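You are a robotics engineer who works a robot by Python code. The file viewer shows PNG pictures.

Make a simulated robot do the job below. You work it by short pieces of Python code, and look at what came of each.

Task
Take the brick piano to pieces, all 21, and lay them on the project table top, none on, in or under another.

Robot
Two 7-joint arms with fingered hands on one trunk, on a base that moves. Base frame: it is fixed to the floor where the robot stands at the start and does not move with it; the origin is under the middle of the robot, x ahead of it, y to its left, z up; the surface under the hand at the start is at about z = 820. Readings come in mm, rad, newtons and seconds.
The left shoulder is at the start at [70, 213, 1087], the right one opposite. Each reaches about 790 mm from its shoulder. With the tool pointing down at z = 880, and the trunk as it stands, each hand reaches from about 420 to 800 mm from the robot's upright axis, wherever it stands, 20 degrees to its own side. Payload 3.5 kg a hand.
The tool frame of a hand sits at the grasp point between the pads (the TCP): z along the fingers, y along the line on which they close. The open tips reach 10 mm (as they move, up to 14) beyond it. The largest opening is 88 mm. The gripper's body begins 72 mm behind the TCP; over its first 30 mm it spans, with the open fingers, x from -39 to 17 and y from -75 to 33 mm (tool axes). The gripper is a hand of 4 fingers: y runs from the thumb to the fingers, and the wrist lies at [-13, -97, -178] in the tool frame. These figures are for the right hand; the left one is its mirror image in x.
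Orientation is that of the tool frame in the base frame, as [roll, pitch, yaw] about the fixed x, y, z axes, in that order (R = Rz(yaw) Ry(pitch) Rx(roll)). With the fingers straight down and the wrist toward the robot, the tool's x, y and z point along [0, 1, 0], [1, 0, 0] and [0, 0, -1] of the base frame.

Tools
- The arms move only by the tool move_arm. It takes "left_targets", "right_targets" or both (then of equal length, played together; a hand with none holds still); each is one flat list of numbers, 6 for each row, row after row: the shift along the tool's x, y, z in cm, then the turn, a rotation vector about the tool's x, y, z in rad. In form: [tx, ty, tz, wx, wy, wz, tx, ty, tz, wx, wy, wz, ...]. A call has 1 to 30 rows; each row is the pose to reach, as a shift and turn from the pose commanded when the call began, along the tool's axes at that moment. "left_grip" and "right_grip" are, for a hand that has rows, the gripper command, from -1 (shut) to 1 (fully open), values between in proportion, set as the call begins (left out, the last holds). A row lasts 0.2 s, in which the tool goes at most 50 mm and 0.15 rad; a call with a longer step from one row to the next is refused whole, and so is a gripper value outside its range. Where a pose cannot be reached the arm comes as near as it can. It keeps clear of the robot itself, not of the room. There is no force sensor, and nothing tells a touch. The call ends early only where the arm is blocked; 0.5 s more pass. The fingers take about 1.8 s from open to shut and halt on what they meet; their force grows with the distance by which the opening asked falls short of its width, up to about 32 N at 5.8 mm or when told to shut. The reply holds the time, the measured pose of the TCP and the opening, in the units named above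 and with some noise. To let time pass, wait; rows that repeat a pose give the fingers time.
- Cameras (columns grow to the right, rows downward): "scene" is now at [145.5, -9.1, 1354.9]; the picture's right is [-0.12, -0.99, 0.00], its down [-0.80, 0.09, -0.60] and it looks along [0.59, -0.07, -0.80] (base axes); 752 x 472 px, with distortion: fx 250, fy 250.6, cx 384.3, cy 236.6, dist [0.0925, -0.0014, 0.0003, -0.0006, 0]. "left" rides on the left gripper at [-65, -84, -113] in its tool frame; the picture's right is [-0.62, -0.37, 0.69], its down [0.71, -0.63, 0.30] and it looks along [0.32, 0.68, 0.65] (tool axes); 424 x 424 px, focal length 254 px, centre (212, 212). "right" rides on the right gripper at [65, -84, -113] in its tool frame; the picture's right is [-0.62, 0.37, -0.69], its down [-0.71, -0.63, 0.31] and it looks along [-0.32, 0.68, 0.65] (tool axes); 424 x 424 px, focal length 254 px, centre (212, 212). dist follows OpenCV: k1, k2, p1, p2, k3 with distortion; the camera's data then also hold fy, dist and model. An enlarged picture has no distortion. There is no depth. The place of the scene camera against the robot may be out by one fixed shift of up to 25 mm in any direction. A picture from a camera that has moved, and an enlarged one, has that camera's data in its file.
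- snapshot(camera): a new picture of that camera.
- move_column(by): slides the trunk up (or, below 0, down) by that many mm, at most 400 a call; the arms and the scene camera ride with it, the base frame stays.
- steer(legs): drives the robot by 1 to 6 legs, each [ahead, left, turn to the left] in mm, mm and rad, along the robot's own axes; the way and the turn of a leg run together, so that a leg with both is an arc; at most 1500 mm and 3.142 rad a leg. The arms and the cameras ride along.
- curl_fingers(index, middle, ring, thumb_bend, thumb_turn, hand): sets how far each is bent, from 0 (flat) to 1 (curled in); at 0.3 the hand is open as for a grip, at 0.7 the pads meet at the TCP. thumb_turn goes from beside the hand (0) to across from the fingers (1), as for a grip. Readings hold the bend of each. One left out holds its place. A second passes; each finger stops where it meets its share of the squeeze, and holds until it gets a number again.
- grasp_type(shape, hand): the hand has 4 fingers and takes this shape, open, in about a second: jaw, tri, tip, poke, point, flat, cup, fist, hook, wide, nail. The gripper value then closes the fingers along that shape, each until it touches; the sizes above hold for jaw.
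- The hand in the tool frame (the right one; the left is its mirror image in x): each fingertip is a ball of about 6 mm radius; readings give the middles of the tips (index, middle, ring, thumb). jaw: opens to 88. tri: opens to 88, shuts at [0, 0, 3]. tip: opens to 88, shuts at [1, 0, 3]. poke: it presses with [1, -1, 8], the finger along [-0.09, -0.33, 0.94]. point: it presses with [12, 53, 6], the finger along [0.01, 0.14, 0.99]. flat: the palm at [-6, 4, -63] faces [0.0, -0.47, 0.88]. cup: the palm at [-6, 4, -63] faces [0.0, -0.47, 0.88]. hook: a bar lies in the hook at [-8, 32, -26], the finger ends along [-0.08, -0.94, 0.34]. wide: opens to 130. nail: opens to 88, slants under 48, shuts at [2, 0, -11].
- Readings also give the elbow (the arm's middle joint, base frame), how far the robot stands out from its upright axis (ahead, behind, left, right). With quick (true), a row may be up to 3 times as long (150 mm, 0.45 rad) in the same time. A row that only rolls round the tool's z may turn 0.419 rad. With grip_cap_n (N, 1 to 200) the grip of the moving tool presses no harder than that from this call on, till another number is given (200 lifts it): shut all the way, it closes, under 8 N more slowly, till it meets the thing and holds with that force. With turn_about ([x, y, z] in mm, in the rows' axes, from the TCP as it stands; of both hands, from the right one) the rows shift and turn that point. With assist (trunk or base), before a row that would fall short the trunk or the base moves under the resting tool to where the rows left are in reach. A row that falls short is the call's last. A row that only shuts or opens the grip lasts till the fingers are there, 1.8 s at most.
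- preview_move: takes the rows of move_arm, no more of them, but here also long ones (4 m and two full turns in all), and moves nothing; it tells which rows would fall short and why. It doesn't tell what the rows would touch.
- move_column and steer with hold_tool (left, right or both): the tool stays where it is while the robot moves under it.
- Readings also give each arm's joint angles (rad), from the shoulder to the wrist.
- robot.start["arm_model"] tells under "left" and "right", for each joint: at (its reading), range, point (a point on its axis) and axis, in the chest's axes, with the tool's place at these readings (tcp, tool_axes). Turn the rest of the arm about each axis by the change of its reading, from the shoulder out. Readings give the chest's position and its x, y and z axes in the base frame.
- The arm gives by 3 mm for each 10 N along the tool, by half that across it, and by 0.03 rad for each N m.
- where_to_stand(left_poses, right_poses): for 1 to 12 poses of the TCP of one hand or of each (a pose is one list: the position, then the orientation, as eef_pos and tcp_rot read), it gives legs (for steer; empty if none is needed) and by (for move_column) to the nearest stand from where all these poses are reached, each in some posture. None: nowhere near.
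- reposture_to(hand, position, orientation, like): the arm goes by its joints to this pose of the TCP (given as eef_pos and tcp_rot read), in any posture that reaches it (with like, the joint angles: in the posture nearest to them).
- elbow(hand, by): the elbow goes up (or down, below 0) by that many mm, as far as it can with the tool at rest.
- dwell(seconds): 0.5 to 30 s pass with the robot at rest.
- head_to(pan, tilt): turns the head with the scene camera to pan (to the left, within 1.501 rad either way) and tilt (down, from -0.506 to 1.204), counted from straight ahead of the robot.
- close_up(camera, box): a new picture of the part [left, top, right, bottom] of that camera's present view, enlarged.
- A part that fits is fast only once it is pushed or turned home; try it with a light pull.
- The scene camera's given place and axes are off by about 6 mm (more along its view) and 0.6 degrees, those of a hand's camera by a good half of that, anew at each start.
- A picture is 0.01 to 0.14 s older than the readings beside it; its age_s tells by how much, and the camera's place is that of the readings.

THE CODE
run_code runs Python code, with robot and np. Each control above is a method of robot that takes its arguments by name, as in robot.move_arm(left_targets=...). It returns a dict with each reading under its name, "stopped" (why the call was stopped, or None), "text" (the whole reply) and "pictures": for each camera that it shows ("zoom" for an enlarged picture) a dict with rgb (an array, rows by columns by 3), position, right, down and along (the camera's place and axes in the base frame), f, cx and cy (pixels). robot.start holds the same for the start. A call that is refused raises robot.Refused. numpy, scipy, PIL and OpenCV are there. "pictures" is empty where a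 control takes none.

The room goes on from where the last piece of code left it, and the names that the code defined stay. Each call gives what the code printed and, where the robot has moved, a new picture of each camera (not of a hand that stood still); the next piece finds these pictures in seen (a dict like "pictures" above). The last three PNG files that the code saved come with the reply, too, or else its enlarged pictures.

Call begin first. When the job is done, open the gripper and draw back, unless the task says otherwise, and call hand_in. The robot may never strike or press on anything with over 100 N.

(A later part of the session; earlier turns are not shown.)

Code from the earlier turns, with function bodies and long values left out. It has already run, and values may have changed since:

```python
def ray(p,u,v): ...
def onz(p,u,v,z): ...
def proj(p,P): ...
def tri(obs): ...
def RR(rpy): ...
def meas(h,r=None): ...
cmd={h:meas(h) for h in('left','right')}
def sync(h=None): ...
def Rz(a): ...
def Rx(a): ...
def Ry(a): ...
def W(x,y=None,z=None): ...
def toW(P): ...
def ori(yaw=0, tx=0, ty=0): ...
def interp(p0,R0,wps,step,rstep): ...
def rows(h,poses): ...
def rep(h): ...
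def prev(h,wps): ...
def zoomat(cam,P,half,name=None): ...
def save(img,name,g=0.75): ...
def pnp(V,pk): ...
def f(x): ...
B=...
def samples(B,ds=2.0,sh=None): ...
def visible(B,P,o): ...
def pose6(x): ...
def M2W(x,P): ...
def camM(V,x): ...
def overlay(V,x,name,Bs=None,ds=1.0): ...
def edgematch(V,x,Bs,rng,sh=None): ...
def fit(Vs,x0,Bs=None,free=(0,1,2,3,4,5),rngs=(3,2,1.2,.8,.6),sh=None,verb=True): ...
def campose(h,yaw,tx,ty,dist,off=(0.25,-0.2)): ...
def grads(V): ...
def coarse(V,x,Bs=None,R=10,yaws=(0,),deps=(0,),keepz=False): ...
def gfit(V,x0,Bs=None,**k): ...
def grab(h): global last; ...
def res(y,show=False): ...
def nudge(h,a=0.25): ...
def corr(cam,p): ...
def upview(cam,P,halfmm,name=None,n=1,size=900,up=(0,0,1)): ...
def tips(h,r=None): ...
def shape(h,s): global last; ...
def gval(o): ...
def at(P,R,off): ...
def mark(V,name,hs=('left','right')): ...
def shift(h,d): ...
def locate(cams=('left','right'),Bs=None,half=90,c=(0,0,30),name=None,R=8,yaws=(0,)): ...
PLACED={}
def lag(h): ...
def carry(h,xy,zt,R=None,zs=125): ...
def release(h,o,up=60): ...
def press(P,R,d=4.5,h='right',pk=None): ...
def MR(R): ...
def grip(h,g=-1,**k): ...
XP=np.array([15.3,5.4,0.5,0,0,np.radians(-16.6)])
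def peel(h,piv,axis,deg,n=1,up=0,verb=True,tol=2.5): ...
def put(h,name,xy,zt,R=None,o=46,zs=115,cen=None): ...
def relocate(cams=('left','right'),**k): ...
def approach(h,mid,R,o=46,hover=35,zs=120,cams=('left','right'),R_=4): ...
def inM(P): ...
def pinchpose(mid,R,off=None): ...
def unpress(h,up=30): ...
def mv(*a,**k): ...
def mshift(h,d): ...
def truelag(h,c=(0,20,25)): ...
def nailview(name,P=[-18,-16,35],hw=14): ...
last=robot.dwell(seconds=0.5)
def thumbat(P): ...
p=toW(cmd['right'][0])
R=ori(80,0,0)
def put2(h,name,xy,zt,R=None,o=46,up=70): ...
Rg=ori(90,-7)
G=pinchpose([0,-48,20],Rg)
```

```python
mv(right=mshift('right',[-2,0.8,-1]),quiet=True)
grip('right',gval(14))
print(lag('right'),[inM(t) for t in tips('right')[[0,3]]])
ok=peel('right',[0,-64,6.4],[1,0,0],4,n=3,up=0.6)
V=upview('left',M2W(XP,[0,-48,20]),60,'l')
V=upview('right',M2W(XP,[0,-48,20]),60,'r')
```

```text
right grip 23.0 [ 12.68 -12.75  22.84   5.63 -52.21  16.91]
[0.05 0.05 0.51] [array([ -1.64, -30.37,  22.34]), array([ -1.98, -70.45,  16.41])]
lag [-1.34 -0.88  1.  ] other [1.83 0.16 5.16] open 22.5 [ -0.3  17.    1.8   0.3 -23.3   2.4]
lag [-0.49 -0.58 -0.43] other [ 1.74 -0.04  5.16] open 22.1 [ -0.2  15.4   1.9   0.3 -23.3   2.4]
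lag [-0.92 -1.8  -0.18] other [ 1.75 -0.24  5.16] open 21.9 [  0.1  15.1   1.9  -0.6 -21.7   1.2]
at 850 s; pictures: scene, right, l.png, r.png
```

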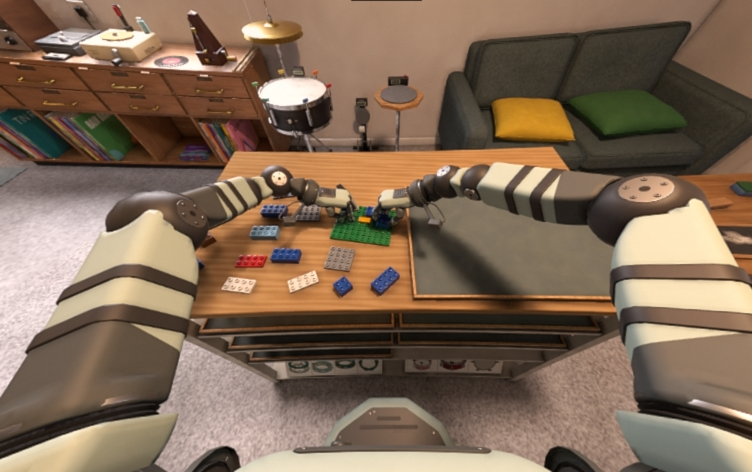

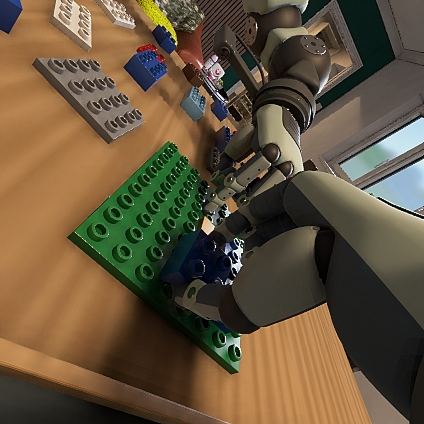

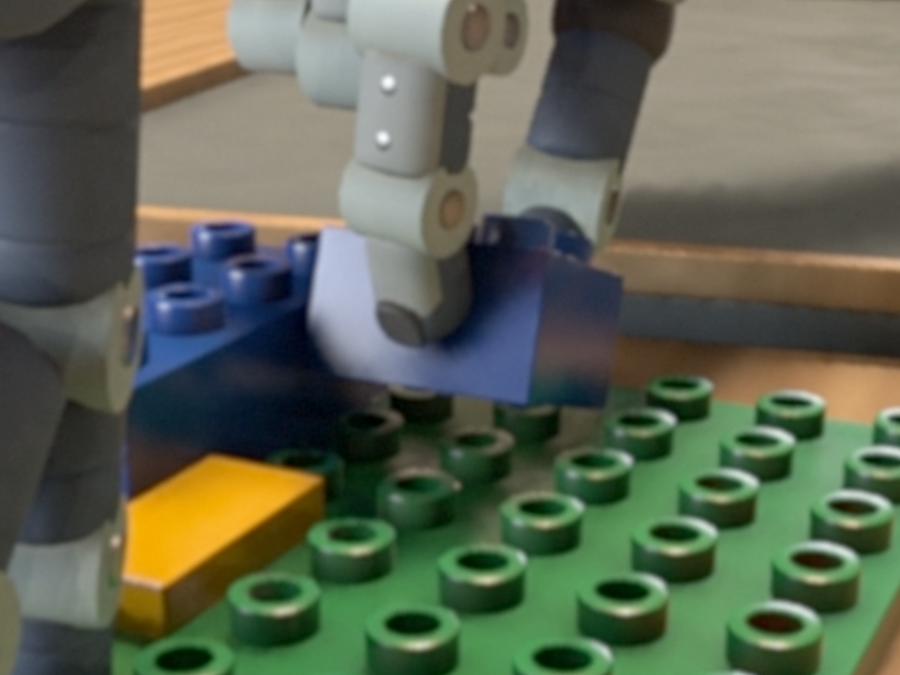

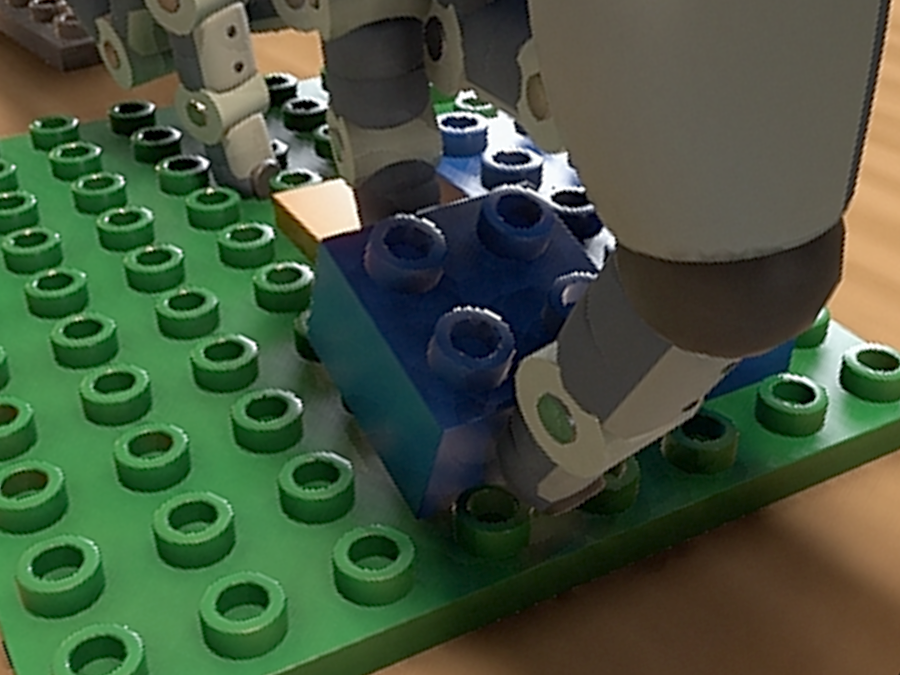

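```python
ok=peel('right',[0,-64,8],[1,0,0],0.5,n=2,up=2.5)
mv(right=[mshift('right',[-3,0,8]),mshift('right',[-10,0,40])],step=10,quiet=True);nudge('right')
print(last['right_opening'])
p=toW(cmd['right'][0])
for yaw in (0,30,60,90):
    R=ori(yaw,0)
    print(yaw,prev('right',[(W(0,-30,100),R),(W(-15,190,100),R),(W(-15,190,16),R)])[:250])
V=upview('left',M2W(XP,[-10,-48,50]),70,'l')
V=upview('right',M2W(XP,[-10,-48,50]),70,'r')
```

```text
lag [ 0.24 -0.56 -0.49] other [1.62 0.25 5.16] open 21.9 [  0.3  16.5   1.9  -0.6 -21.7   1.2]
lag [ 0.41 -1.1   0.3 ] other [1.72 0.25 5.16] open 21.9 [  0.3  16.5   1.9  -0.6 -21.7   1.2]
21.9
0 right hand would fall short: row 2, 3 (row 2: joint 2, 5 at its end (1 is at the shoulder); short by 89.0 mm and 0.0 rad; no clear posture reaches the last pose from here; it does with the base 71.0 mm ahead and 71.0 to the left; it does with the too
30 right hand would fall short: row 2, 3 (row 2: the arm would meet the other arm; short by 73.0 mm and 0.0 rad; no clear posture reaches the last pose from here; it does with the base 100.0 mm ahead and 0.0 to the left; it does with the tool turned by 
60 right hand would fall short: row 2, 3 (row 2: the arm would meet the other arm; short by 78.0 mm and 0.0 rad; no clear posture reaches the last pose from here; it does with the base 100.0 mm ahead and 0.0 to the left; it does with the tool turned by 
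90 right hand would fall short: row 2, 3 (row 2: the arm would meet the other arm; short by 71.0 mm and 0.0 rad; no clear posture reaches the last pose from here; it does with the base 100.0 mm ahead and 0.0 to the left; it does with the tool turned by
at 853 s; pictures: scene, right, l.png, r.png
```

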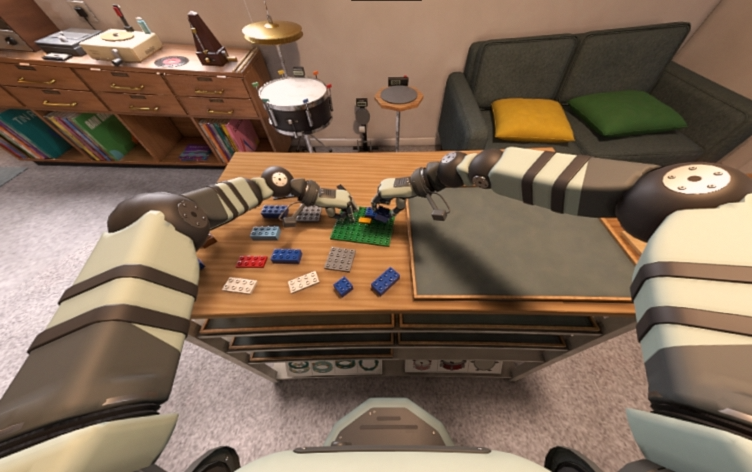

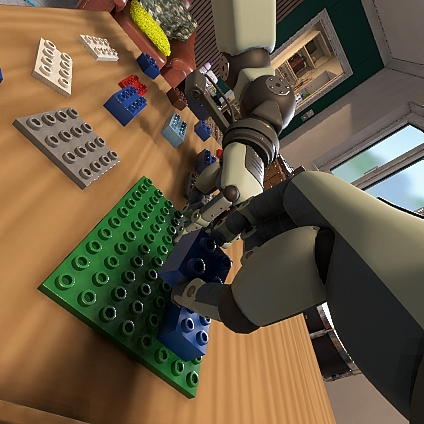

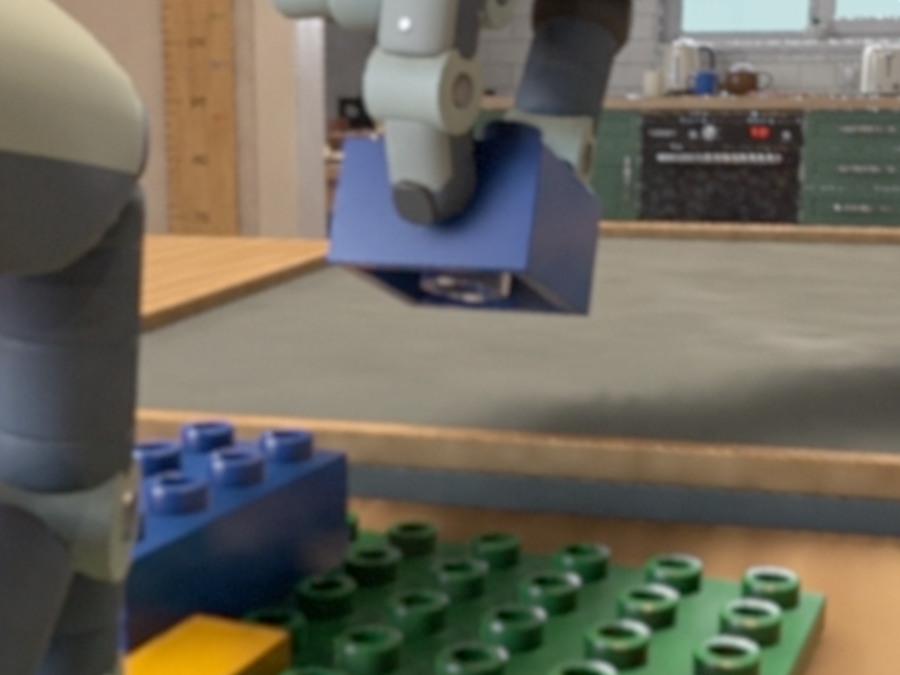

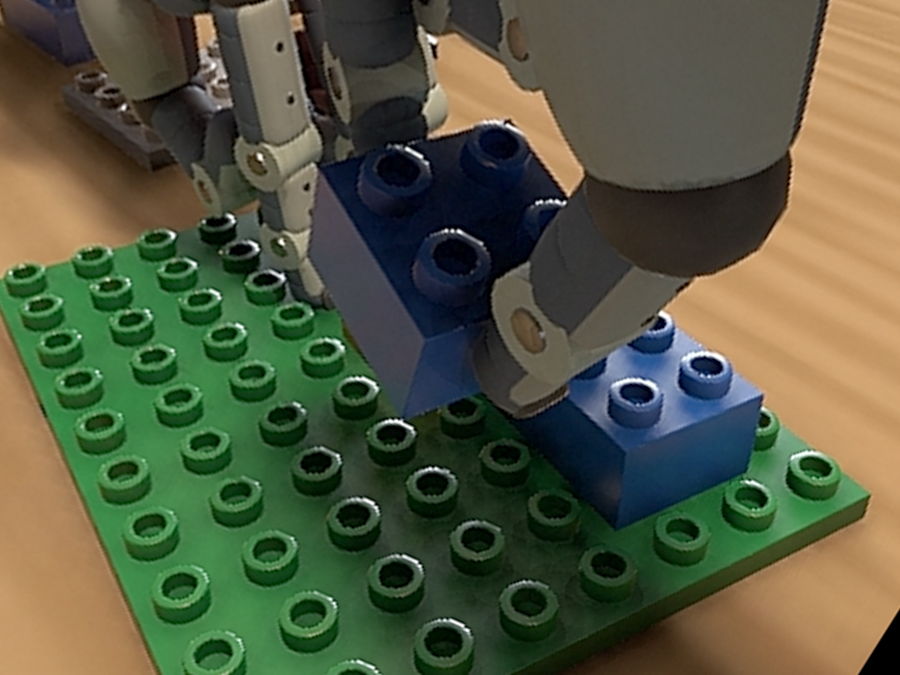

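```python
R=ori(80,-1)
mv(right=[(W(-40,-30,70),ori(80,-10)),(W(-95,-15,60),R),(W(-95,-15,30),R)],step=20,quiet=True);nudge('right')
V=upview('right',W(-95,-15,20),60,'r0')
put2('right','legFR',(-95,-15),16.5,o=46)
B.pop('legFR')
V=upview('scene',W(-60,10,0),(170,110),'s',n=1,size=1200)
V=upview('right',W(-95,-15,5),80,'r')
```

```text
[-95.07 -14.98  18.12] [0.04 0.67 0.37]
[-95.07 -14.98  16.62] [-1.01 -0.2  -0.63]
[-95.07 -14.98  15.12] [-0.61 -0.17 -0.03]
[-95.07 -14.98  13.62] [-0.7  -0.28  1.27]
[-95.07 -14.98  12.12] [-0.06  0.67  2.77]
at 863 s; pictures: scene, right, r0.png, s.png, r.png
```

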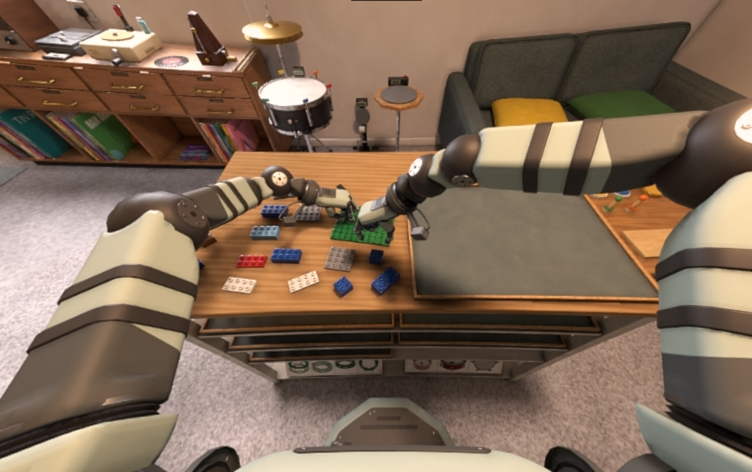

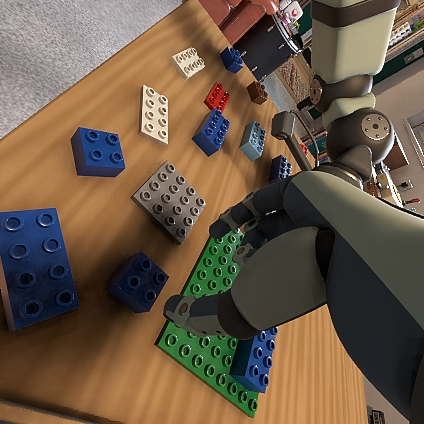

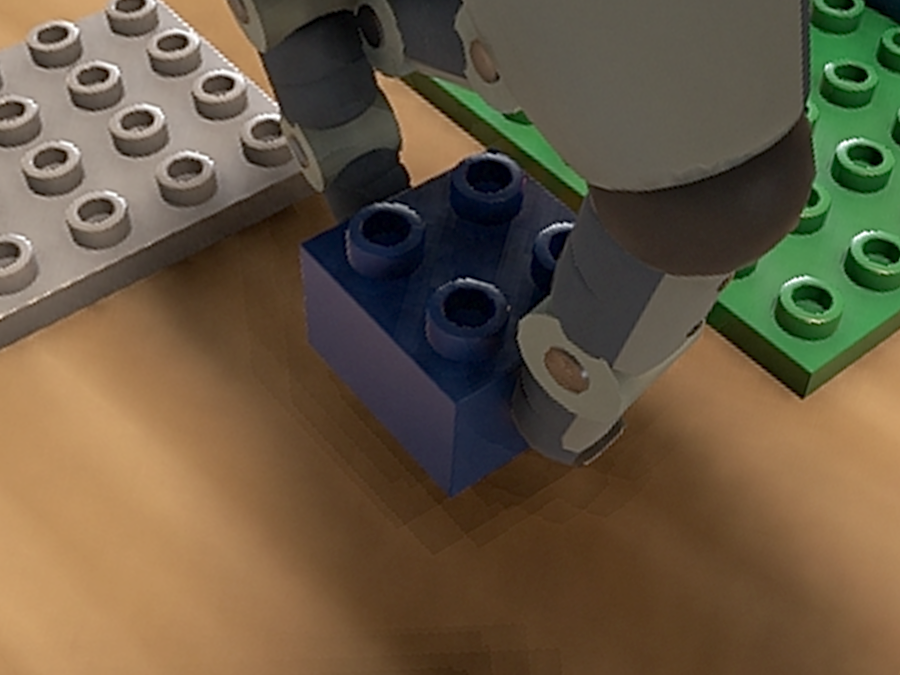

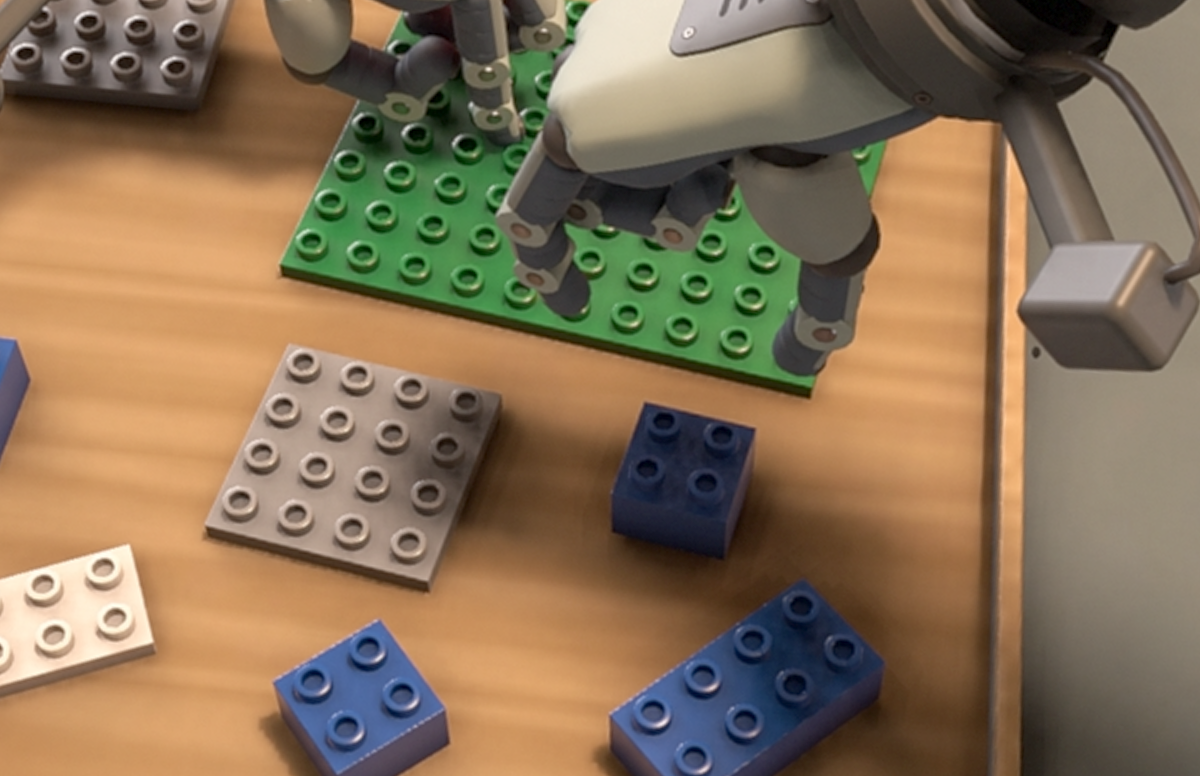

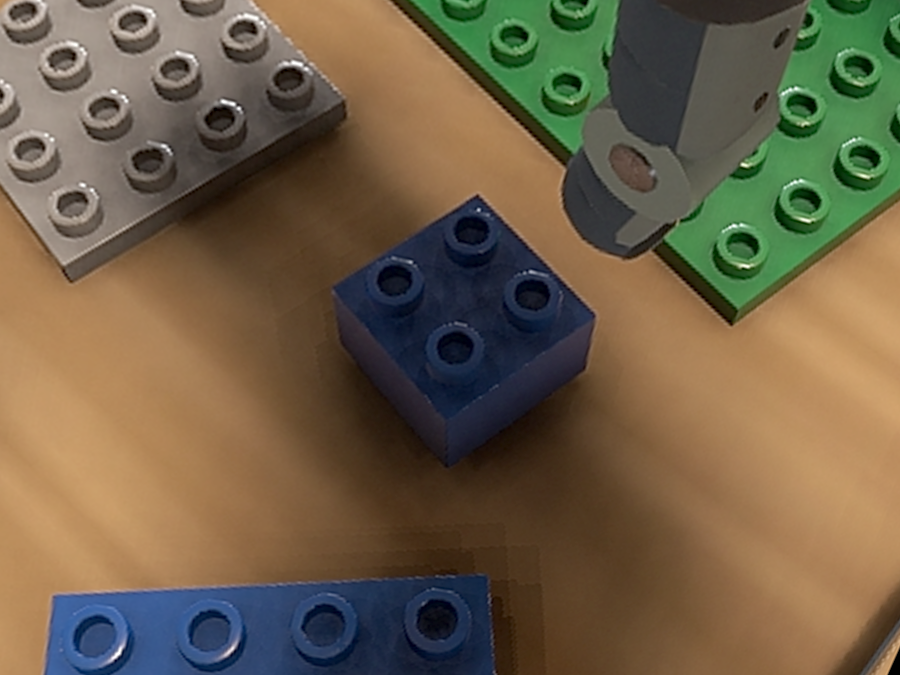

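```python
mv(right=(W(-40,-30,90),MR(ori(20,0))),step=25,quiet=True);nudge('right')
G=pinchpose([32,-8,19.5],ori(0,0))
print(prev('right',[(G[0]+[0,0,60],G[1]),G])[:200])
for xy in [(110,-55),(120,-55),(130,-55),(120,-20)]:
  for yaw,tx in [(0,0),(-10,0),(20,0),(0,-8)]:
    R=ori(yaw,tx)
    print(xy,yaw,tx,prev('right',[(G[0]+[0,0,40],G[1]),(W(*xy,55),R),(W(*xy,12),R)]).split('\n')[0][:160])
```

```text
every row is in reach
right fingertips at the last pose, as now bent (base frame): [[658.0, 243.0, 838.0], [625.0, 244.0, 881.0], [619.0, 231.0, 888.0], [600.0, 257.0, 839.0]]
(110, -55) 0 0 every row is in reach
(110, -55) -10 0 every row is in reach
(110, -55) 20 0 every row is in reach
(110, -55) 0 -8 every row is in reach
(120, -55) 0 0 every row is in reach
(120, -55) -10 0 every row is in reach
(120, -55) 20 0 every row is in reach
(120, -55) 0 -8 every row is in reach
(130, -55) 0 0 every row is in reach
(130, -55) -10 0 every row is in reach
(130, -55) 20 0 every row is in reach
(130, -55) 0 -8 every row is in reach
(120, -20) 0 0 every row is in reach
(120, -20) -10 0 every row is in reach
(120, -20) 20 0 every row is in reach
(120, -20) 0 -8 every row is in reach
at 865 s; pictures: scene, right
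```

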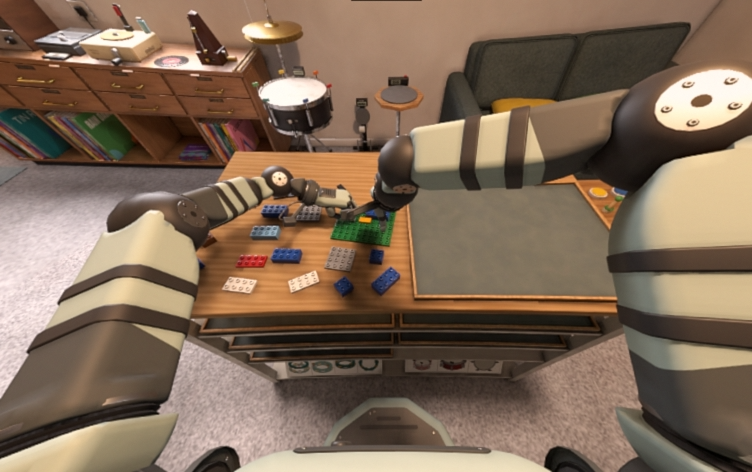

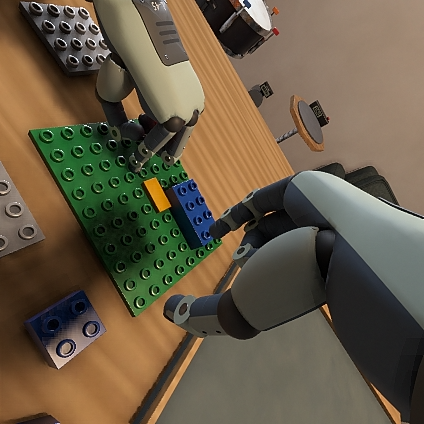

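```python
Rg=ori(0,3,3)
approach('right',[32,-9,20],Rg,o=44,zs=90,cams=('right',))
print(XP,lag('right'),[inM(t) for t in tips('right')[[0,3]]])
V=upview('left',M2W(XP,[25,-16,20]),60,'l')
V=upview('right',M2W(XP,[25,-16,20]),60,'r')
```

```text
right sees model at [18.81 18.78  1.37] [ 0.39  0.36 -9.73]
right at [49.61  4.97 23.89] err [0.67 0.62 0.8 ] rot [ 0.1  -0.01  0.04] open 44.3
[18.81 18.78  0.5   0.    0.   -0.17] [0.67 0.62 0.8 ] [array([59.99, -8.32, 18.95]), array([ 3.33, -8.23, 23.04])]
at 868 s; pictures: scene, right, l.png, r.png
```

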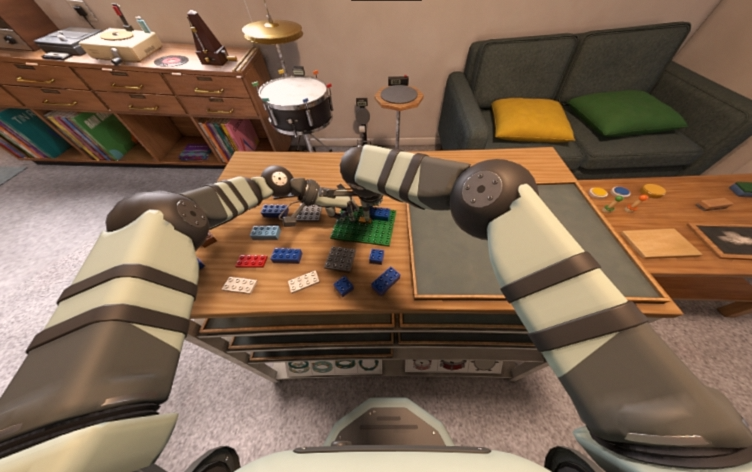

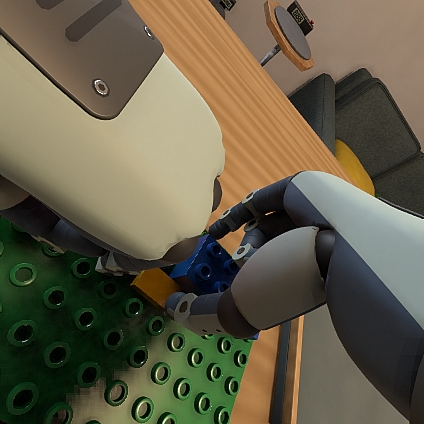

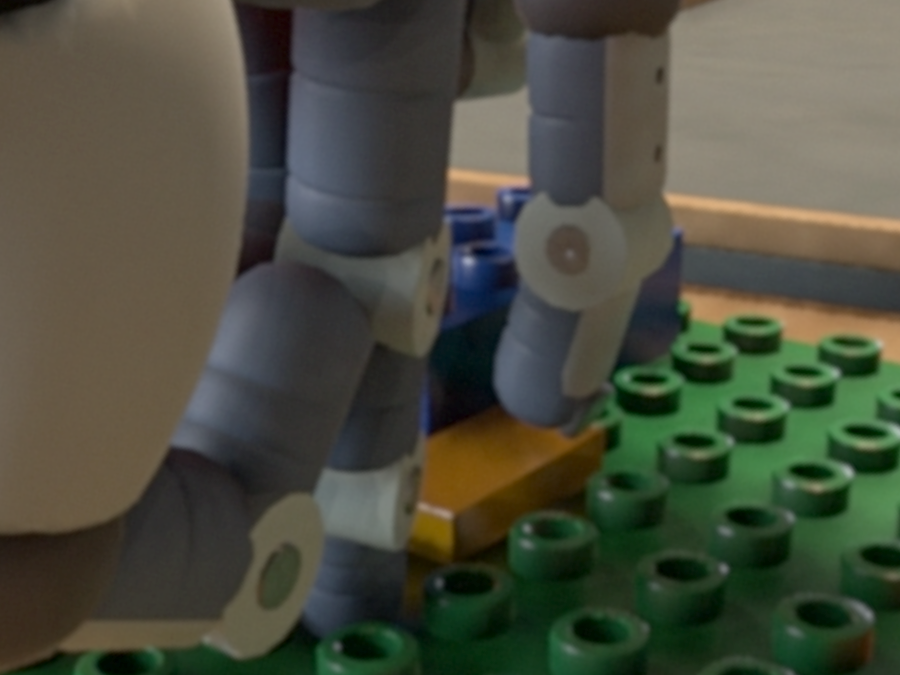

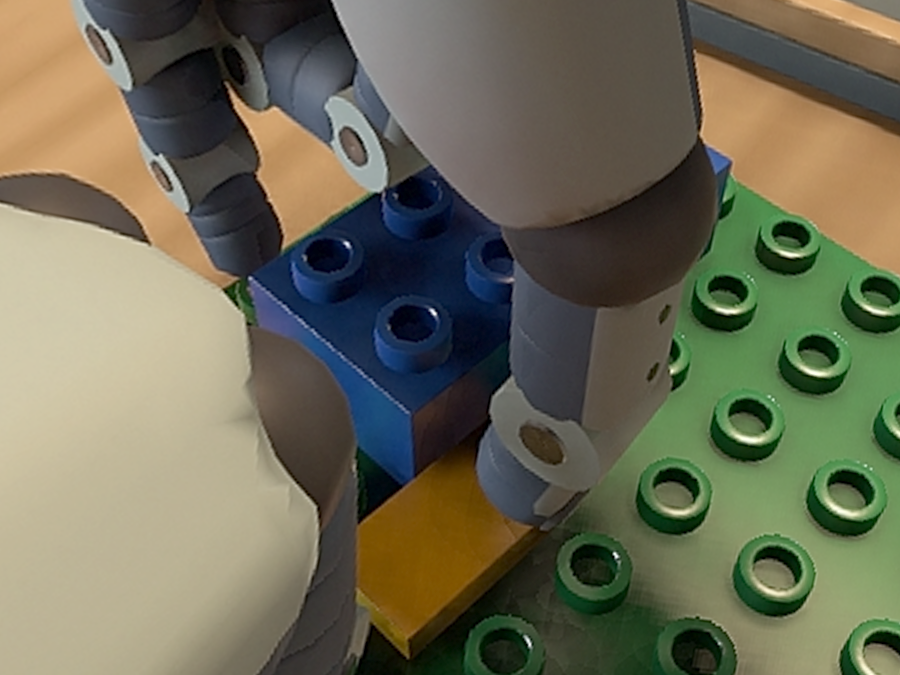

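```python
G=pinchpose([32,-10,18.8],ori(0,2,3))
mv(right=G,left=shift('left',[0,0,-4.2]),step=2,quiet=True)
grip('right',gval(14))
print(lag('right'),lag('left'),[inM(t) for t in tips('right')[[0,3]]])
ok=peel('right',[32,-64,6.4],[1,0,0],1.5,n=2,up=2.1)
V=upview('left',M2W(XP,[25,-16,20]),60,'l')
V=upview('right',M2W(XP,[25,-16,20]),60,'r')
```

```text
right grip 23.8 [68.07  2.24 17.2  31.5   7.65 18.99]
[ 0.51  1.18 -0.6 ] [0.61 0.38 8.76] [array([51.34, -7.98, 16.7 ]), array([14.39, -8.83, 18.49])]
lag [ 0.48  1.48 -3.7 ] other [0.72 0.29 8.76] open 23.5 [  0.6  19.1   3.4   0.  -17.9   3. ]
lag [-0.59 -0.36 -5.5 ] other [2.   0.57 9.86] open 23.4 [  0.6  19.1   3.4   0.  -17.9   3. ]
at 873 s; pictures: scene, right, l.png, r.png
```

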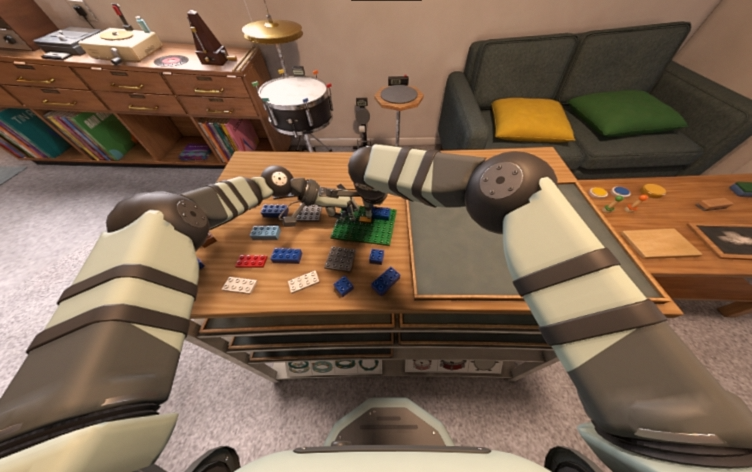

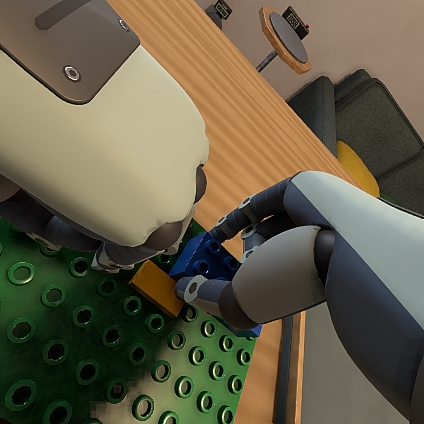

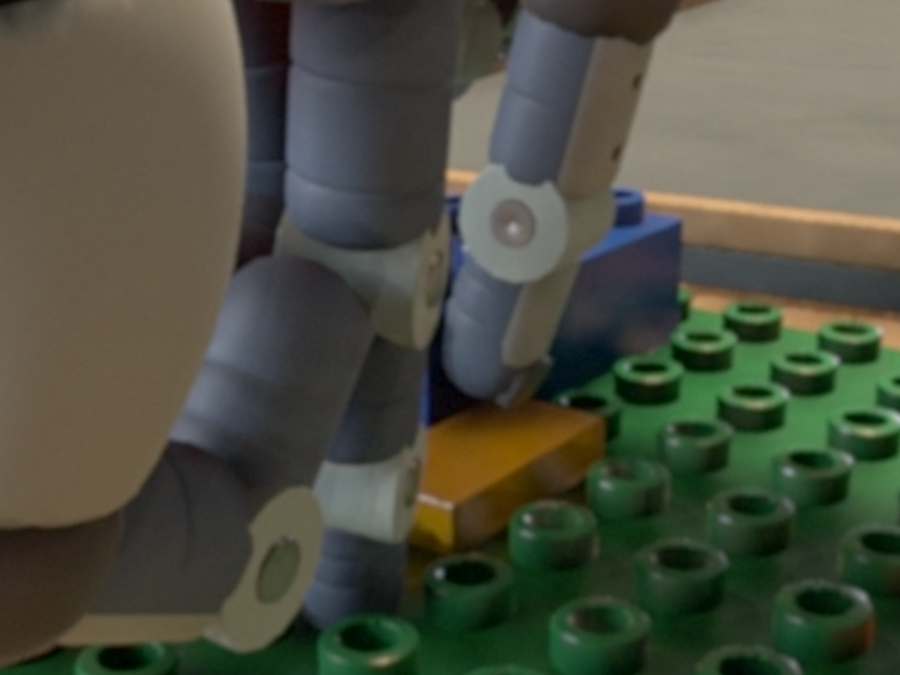

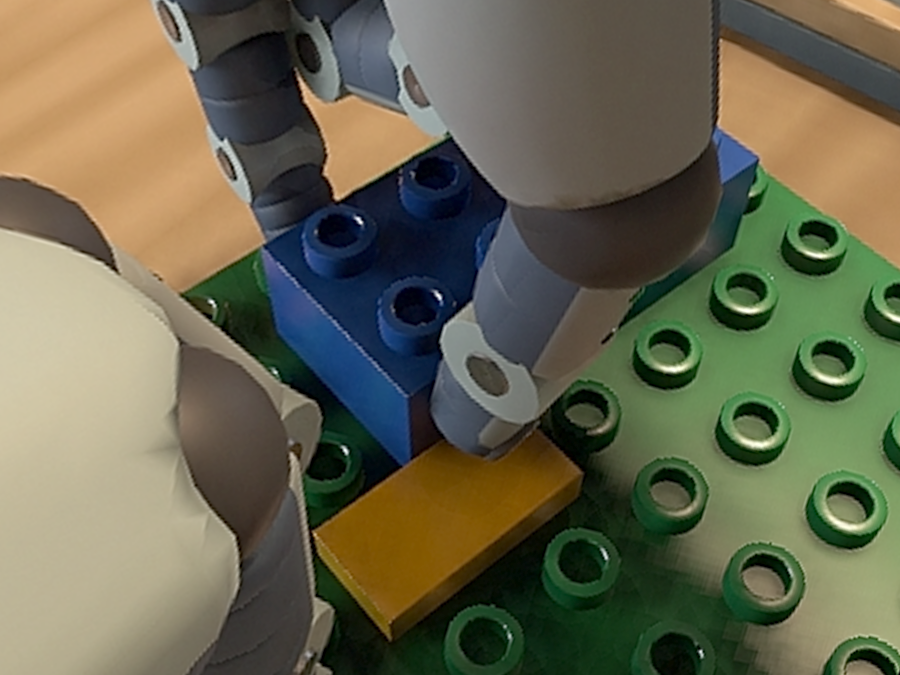

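```python
mv(left=shift('left',[0,0,-3]),step=1.5,quiet=True);print(lag('right'),lag('left'))
for i in range(3):
    ok=peel('right',[32,-64,6.4],[1,0,0],1,n=1,up=0.8)
    if not ok or lag('right')[2]>-3.5: break
V=upview('left',M2W(XP,[25,-16,20]),60,'l')
V=upview('right',M2W(XP,[25,-16,20]),60,'r')
```

```text
[-0.15 -1.04 -3.7 ] [ 2.23  0.19 12.46]
lag [-0.92 -3.11  1.08] other [ 2.55 -0.19 12.56] open 23.0 [  0.6  19.1   3.4  -1.5 -17.7   1.5]
at 874 s; pictures: scene, right, l.png, r.png
```

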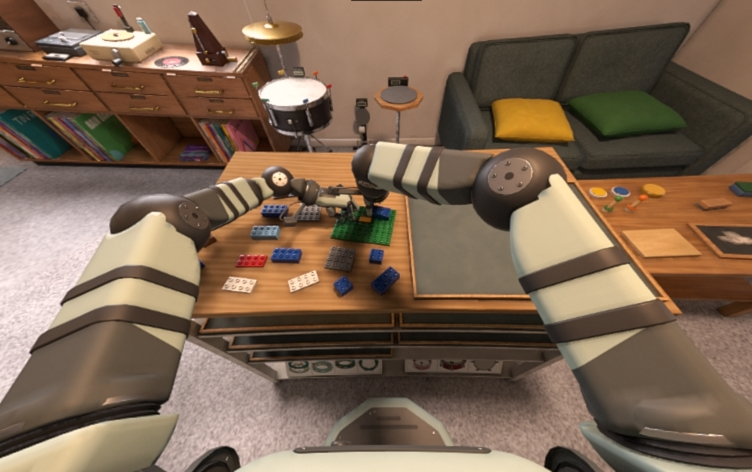

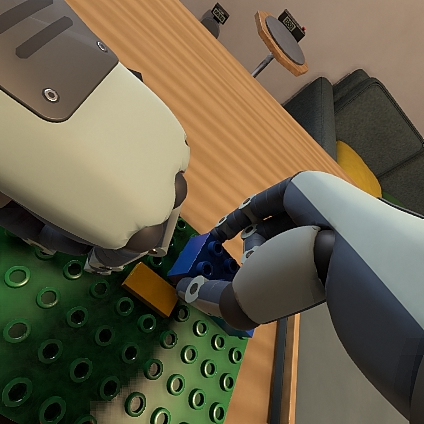

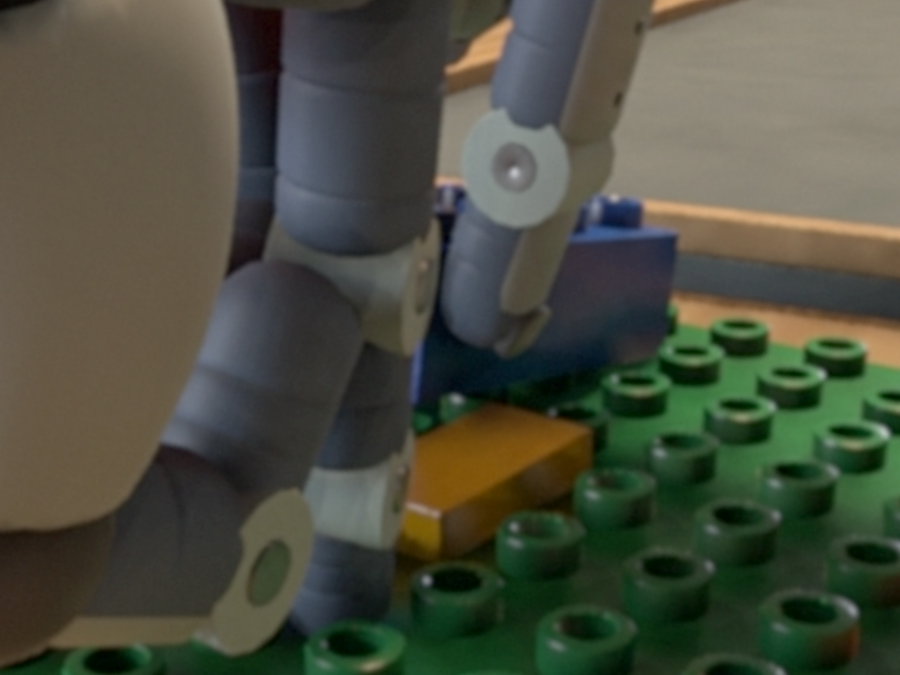

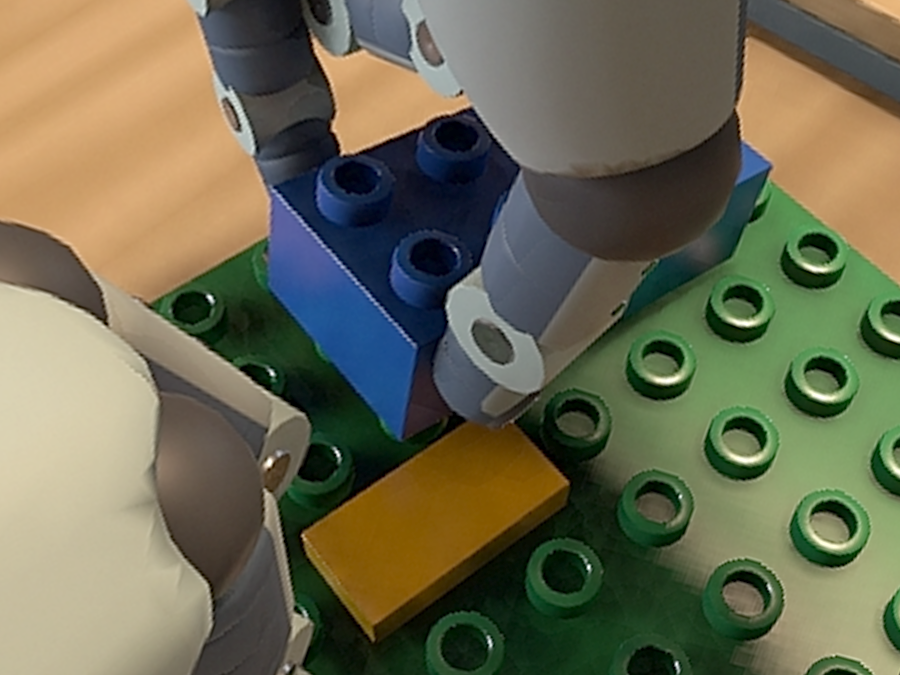

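```python
mv(left=shift('left',[0,0,4]),step=2,quiet=True)
ok=peel('right',[32,-9,27],[1,0,0],-1.2,n=4,up=2.2)
V=upview('left',M2W(XP,[25,-26,25]),60,'l')
V=upview('right',M2W(XP,[25,-26,25]),60,'r')
```

```text
lag [-0.42 -1.84 -0.07] other [2.84 0.03 8.66] open 23.2 [  0.6  19.1   3.4  -0.8 -18.1   1.9]
lag [ 0.01 -2.58 -0.92] other [2.83 0.23 8.66] open 23.2 [  0.6  19.1   3.4  -0.8 -18.1   1.9]
lag [ 0.36 -0.42 -0.86] other [1.68 0.95 7.26] open 23.2 [  0.6  19.1   3.4   2.8 -17.9   2.6]
lag [ 0.23 -0.19 -0.61] other [1.78 0.86 7.36] open 23.3 [  0.6  19.1   3.4   0.2 -17.5   2.4]
at 879 s; pictures: scene, right, l.png, r.png
```

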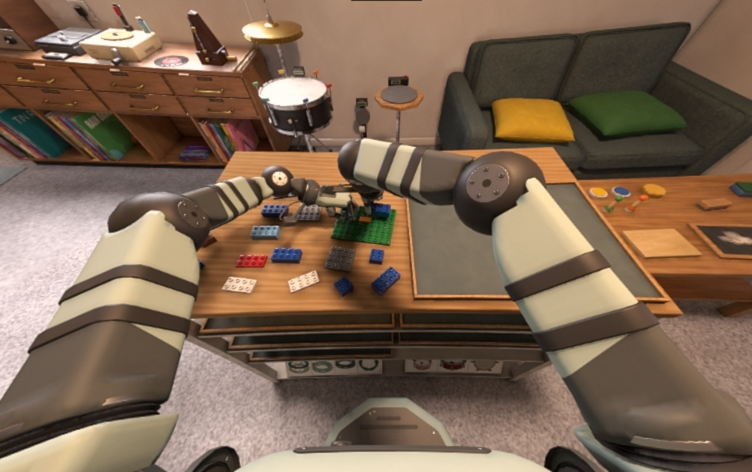

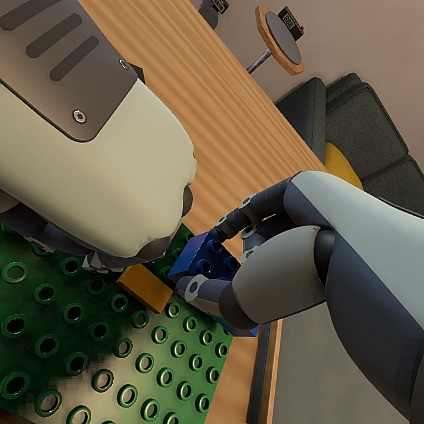

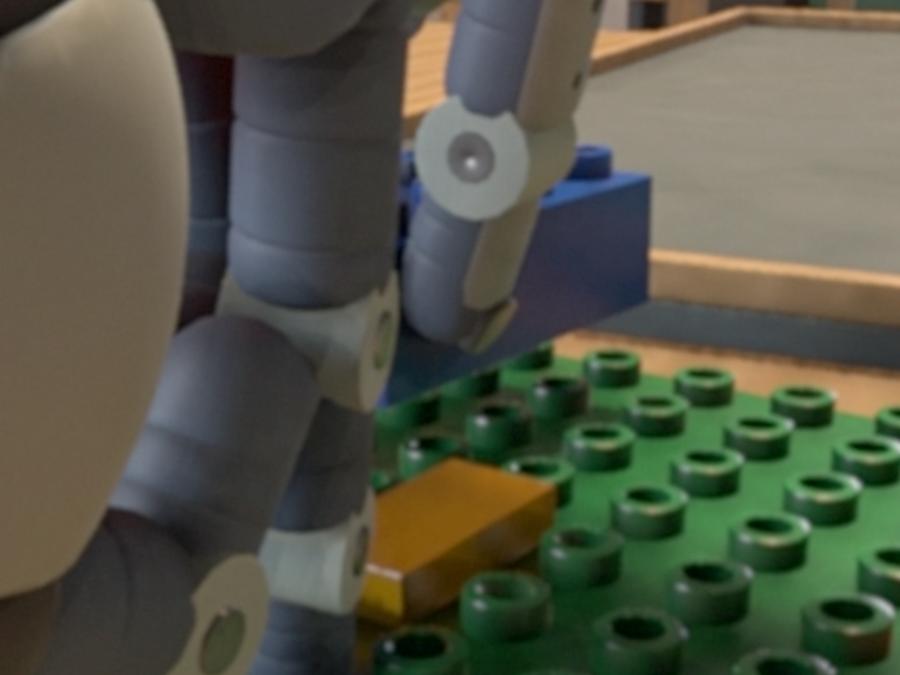

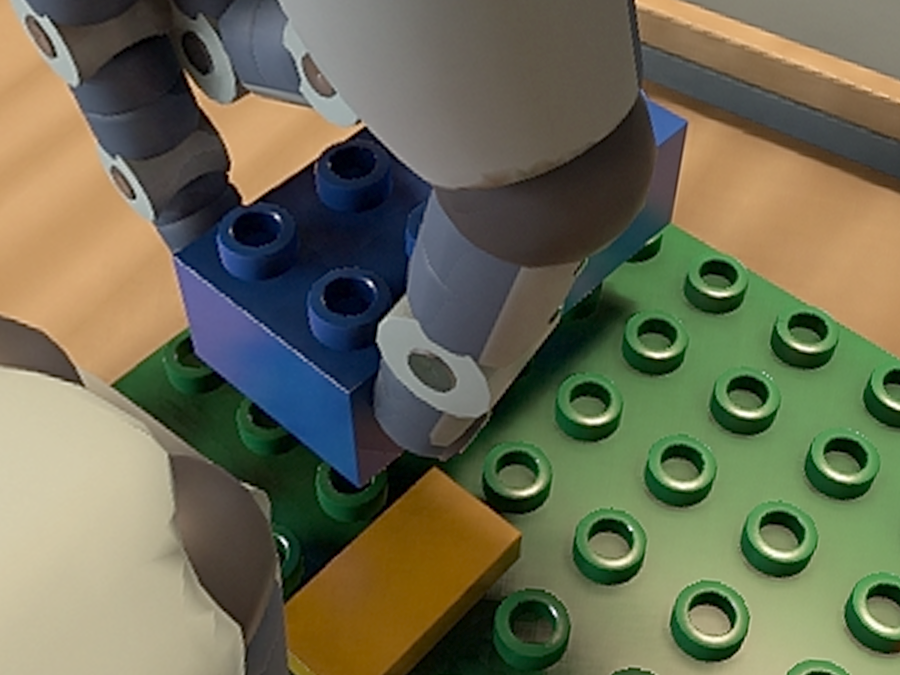

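```python
mv(right=[mshift('right',[0,-3,8]),mshift('right',[0,-30,25])],step=10,quiet=True);nudge('right')
mv(left=[shift('left',[0,0,8]),shift('left',[0,3,20]),shift('left',[0,80,55])],step=10,quiet=True);nudge('left')
R=MR(ori(0,0,2))
wps=[(W(128,-15,55),R),(W(128,-15,12),R)]
t=prev('right',wps);print(t[:200])
if t.startswith('every'):
    mv(right=wps[0],step=20,quiet=True);nudge('right')
    put2('right','legBR',(128,-15),16,o=46,up=60)
    B.pop('legBR')
V=upview('scene',W(60,10,0),(170,110),'s',n=1,size=1200)
V=upview('right',W(110,-30,5),80,'r')
V=upview('left',W(60,0,5),90,'l')
```

```text
every row is in reach
right fingertips at the last pose, as now bent (base frame): [[725.0, 221.0, 828.0], [702.0, 218.0, 879.0], [697.0, 204.0, 885.0], [689.0, 230.0, 829.0]]
[128.49 -14.87  17.1 ] [ 1.45  0.8  -1.1 ]
[128.49 -14.87  15.6 ] [1.37 0.49 0.8 ]
[128.49 -14.87  14.1 ] [1.56 0.6  2.  ]
at 895 s; pictures: scene, right, left, s.png, r.png, l.png
```

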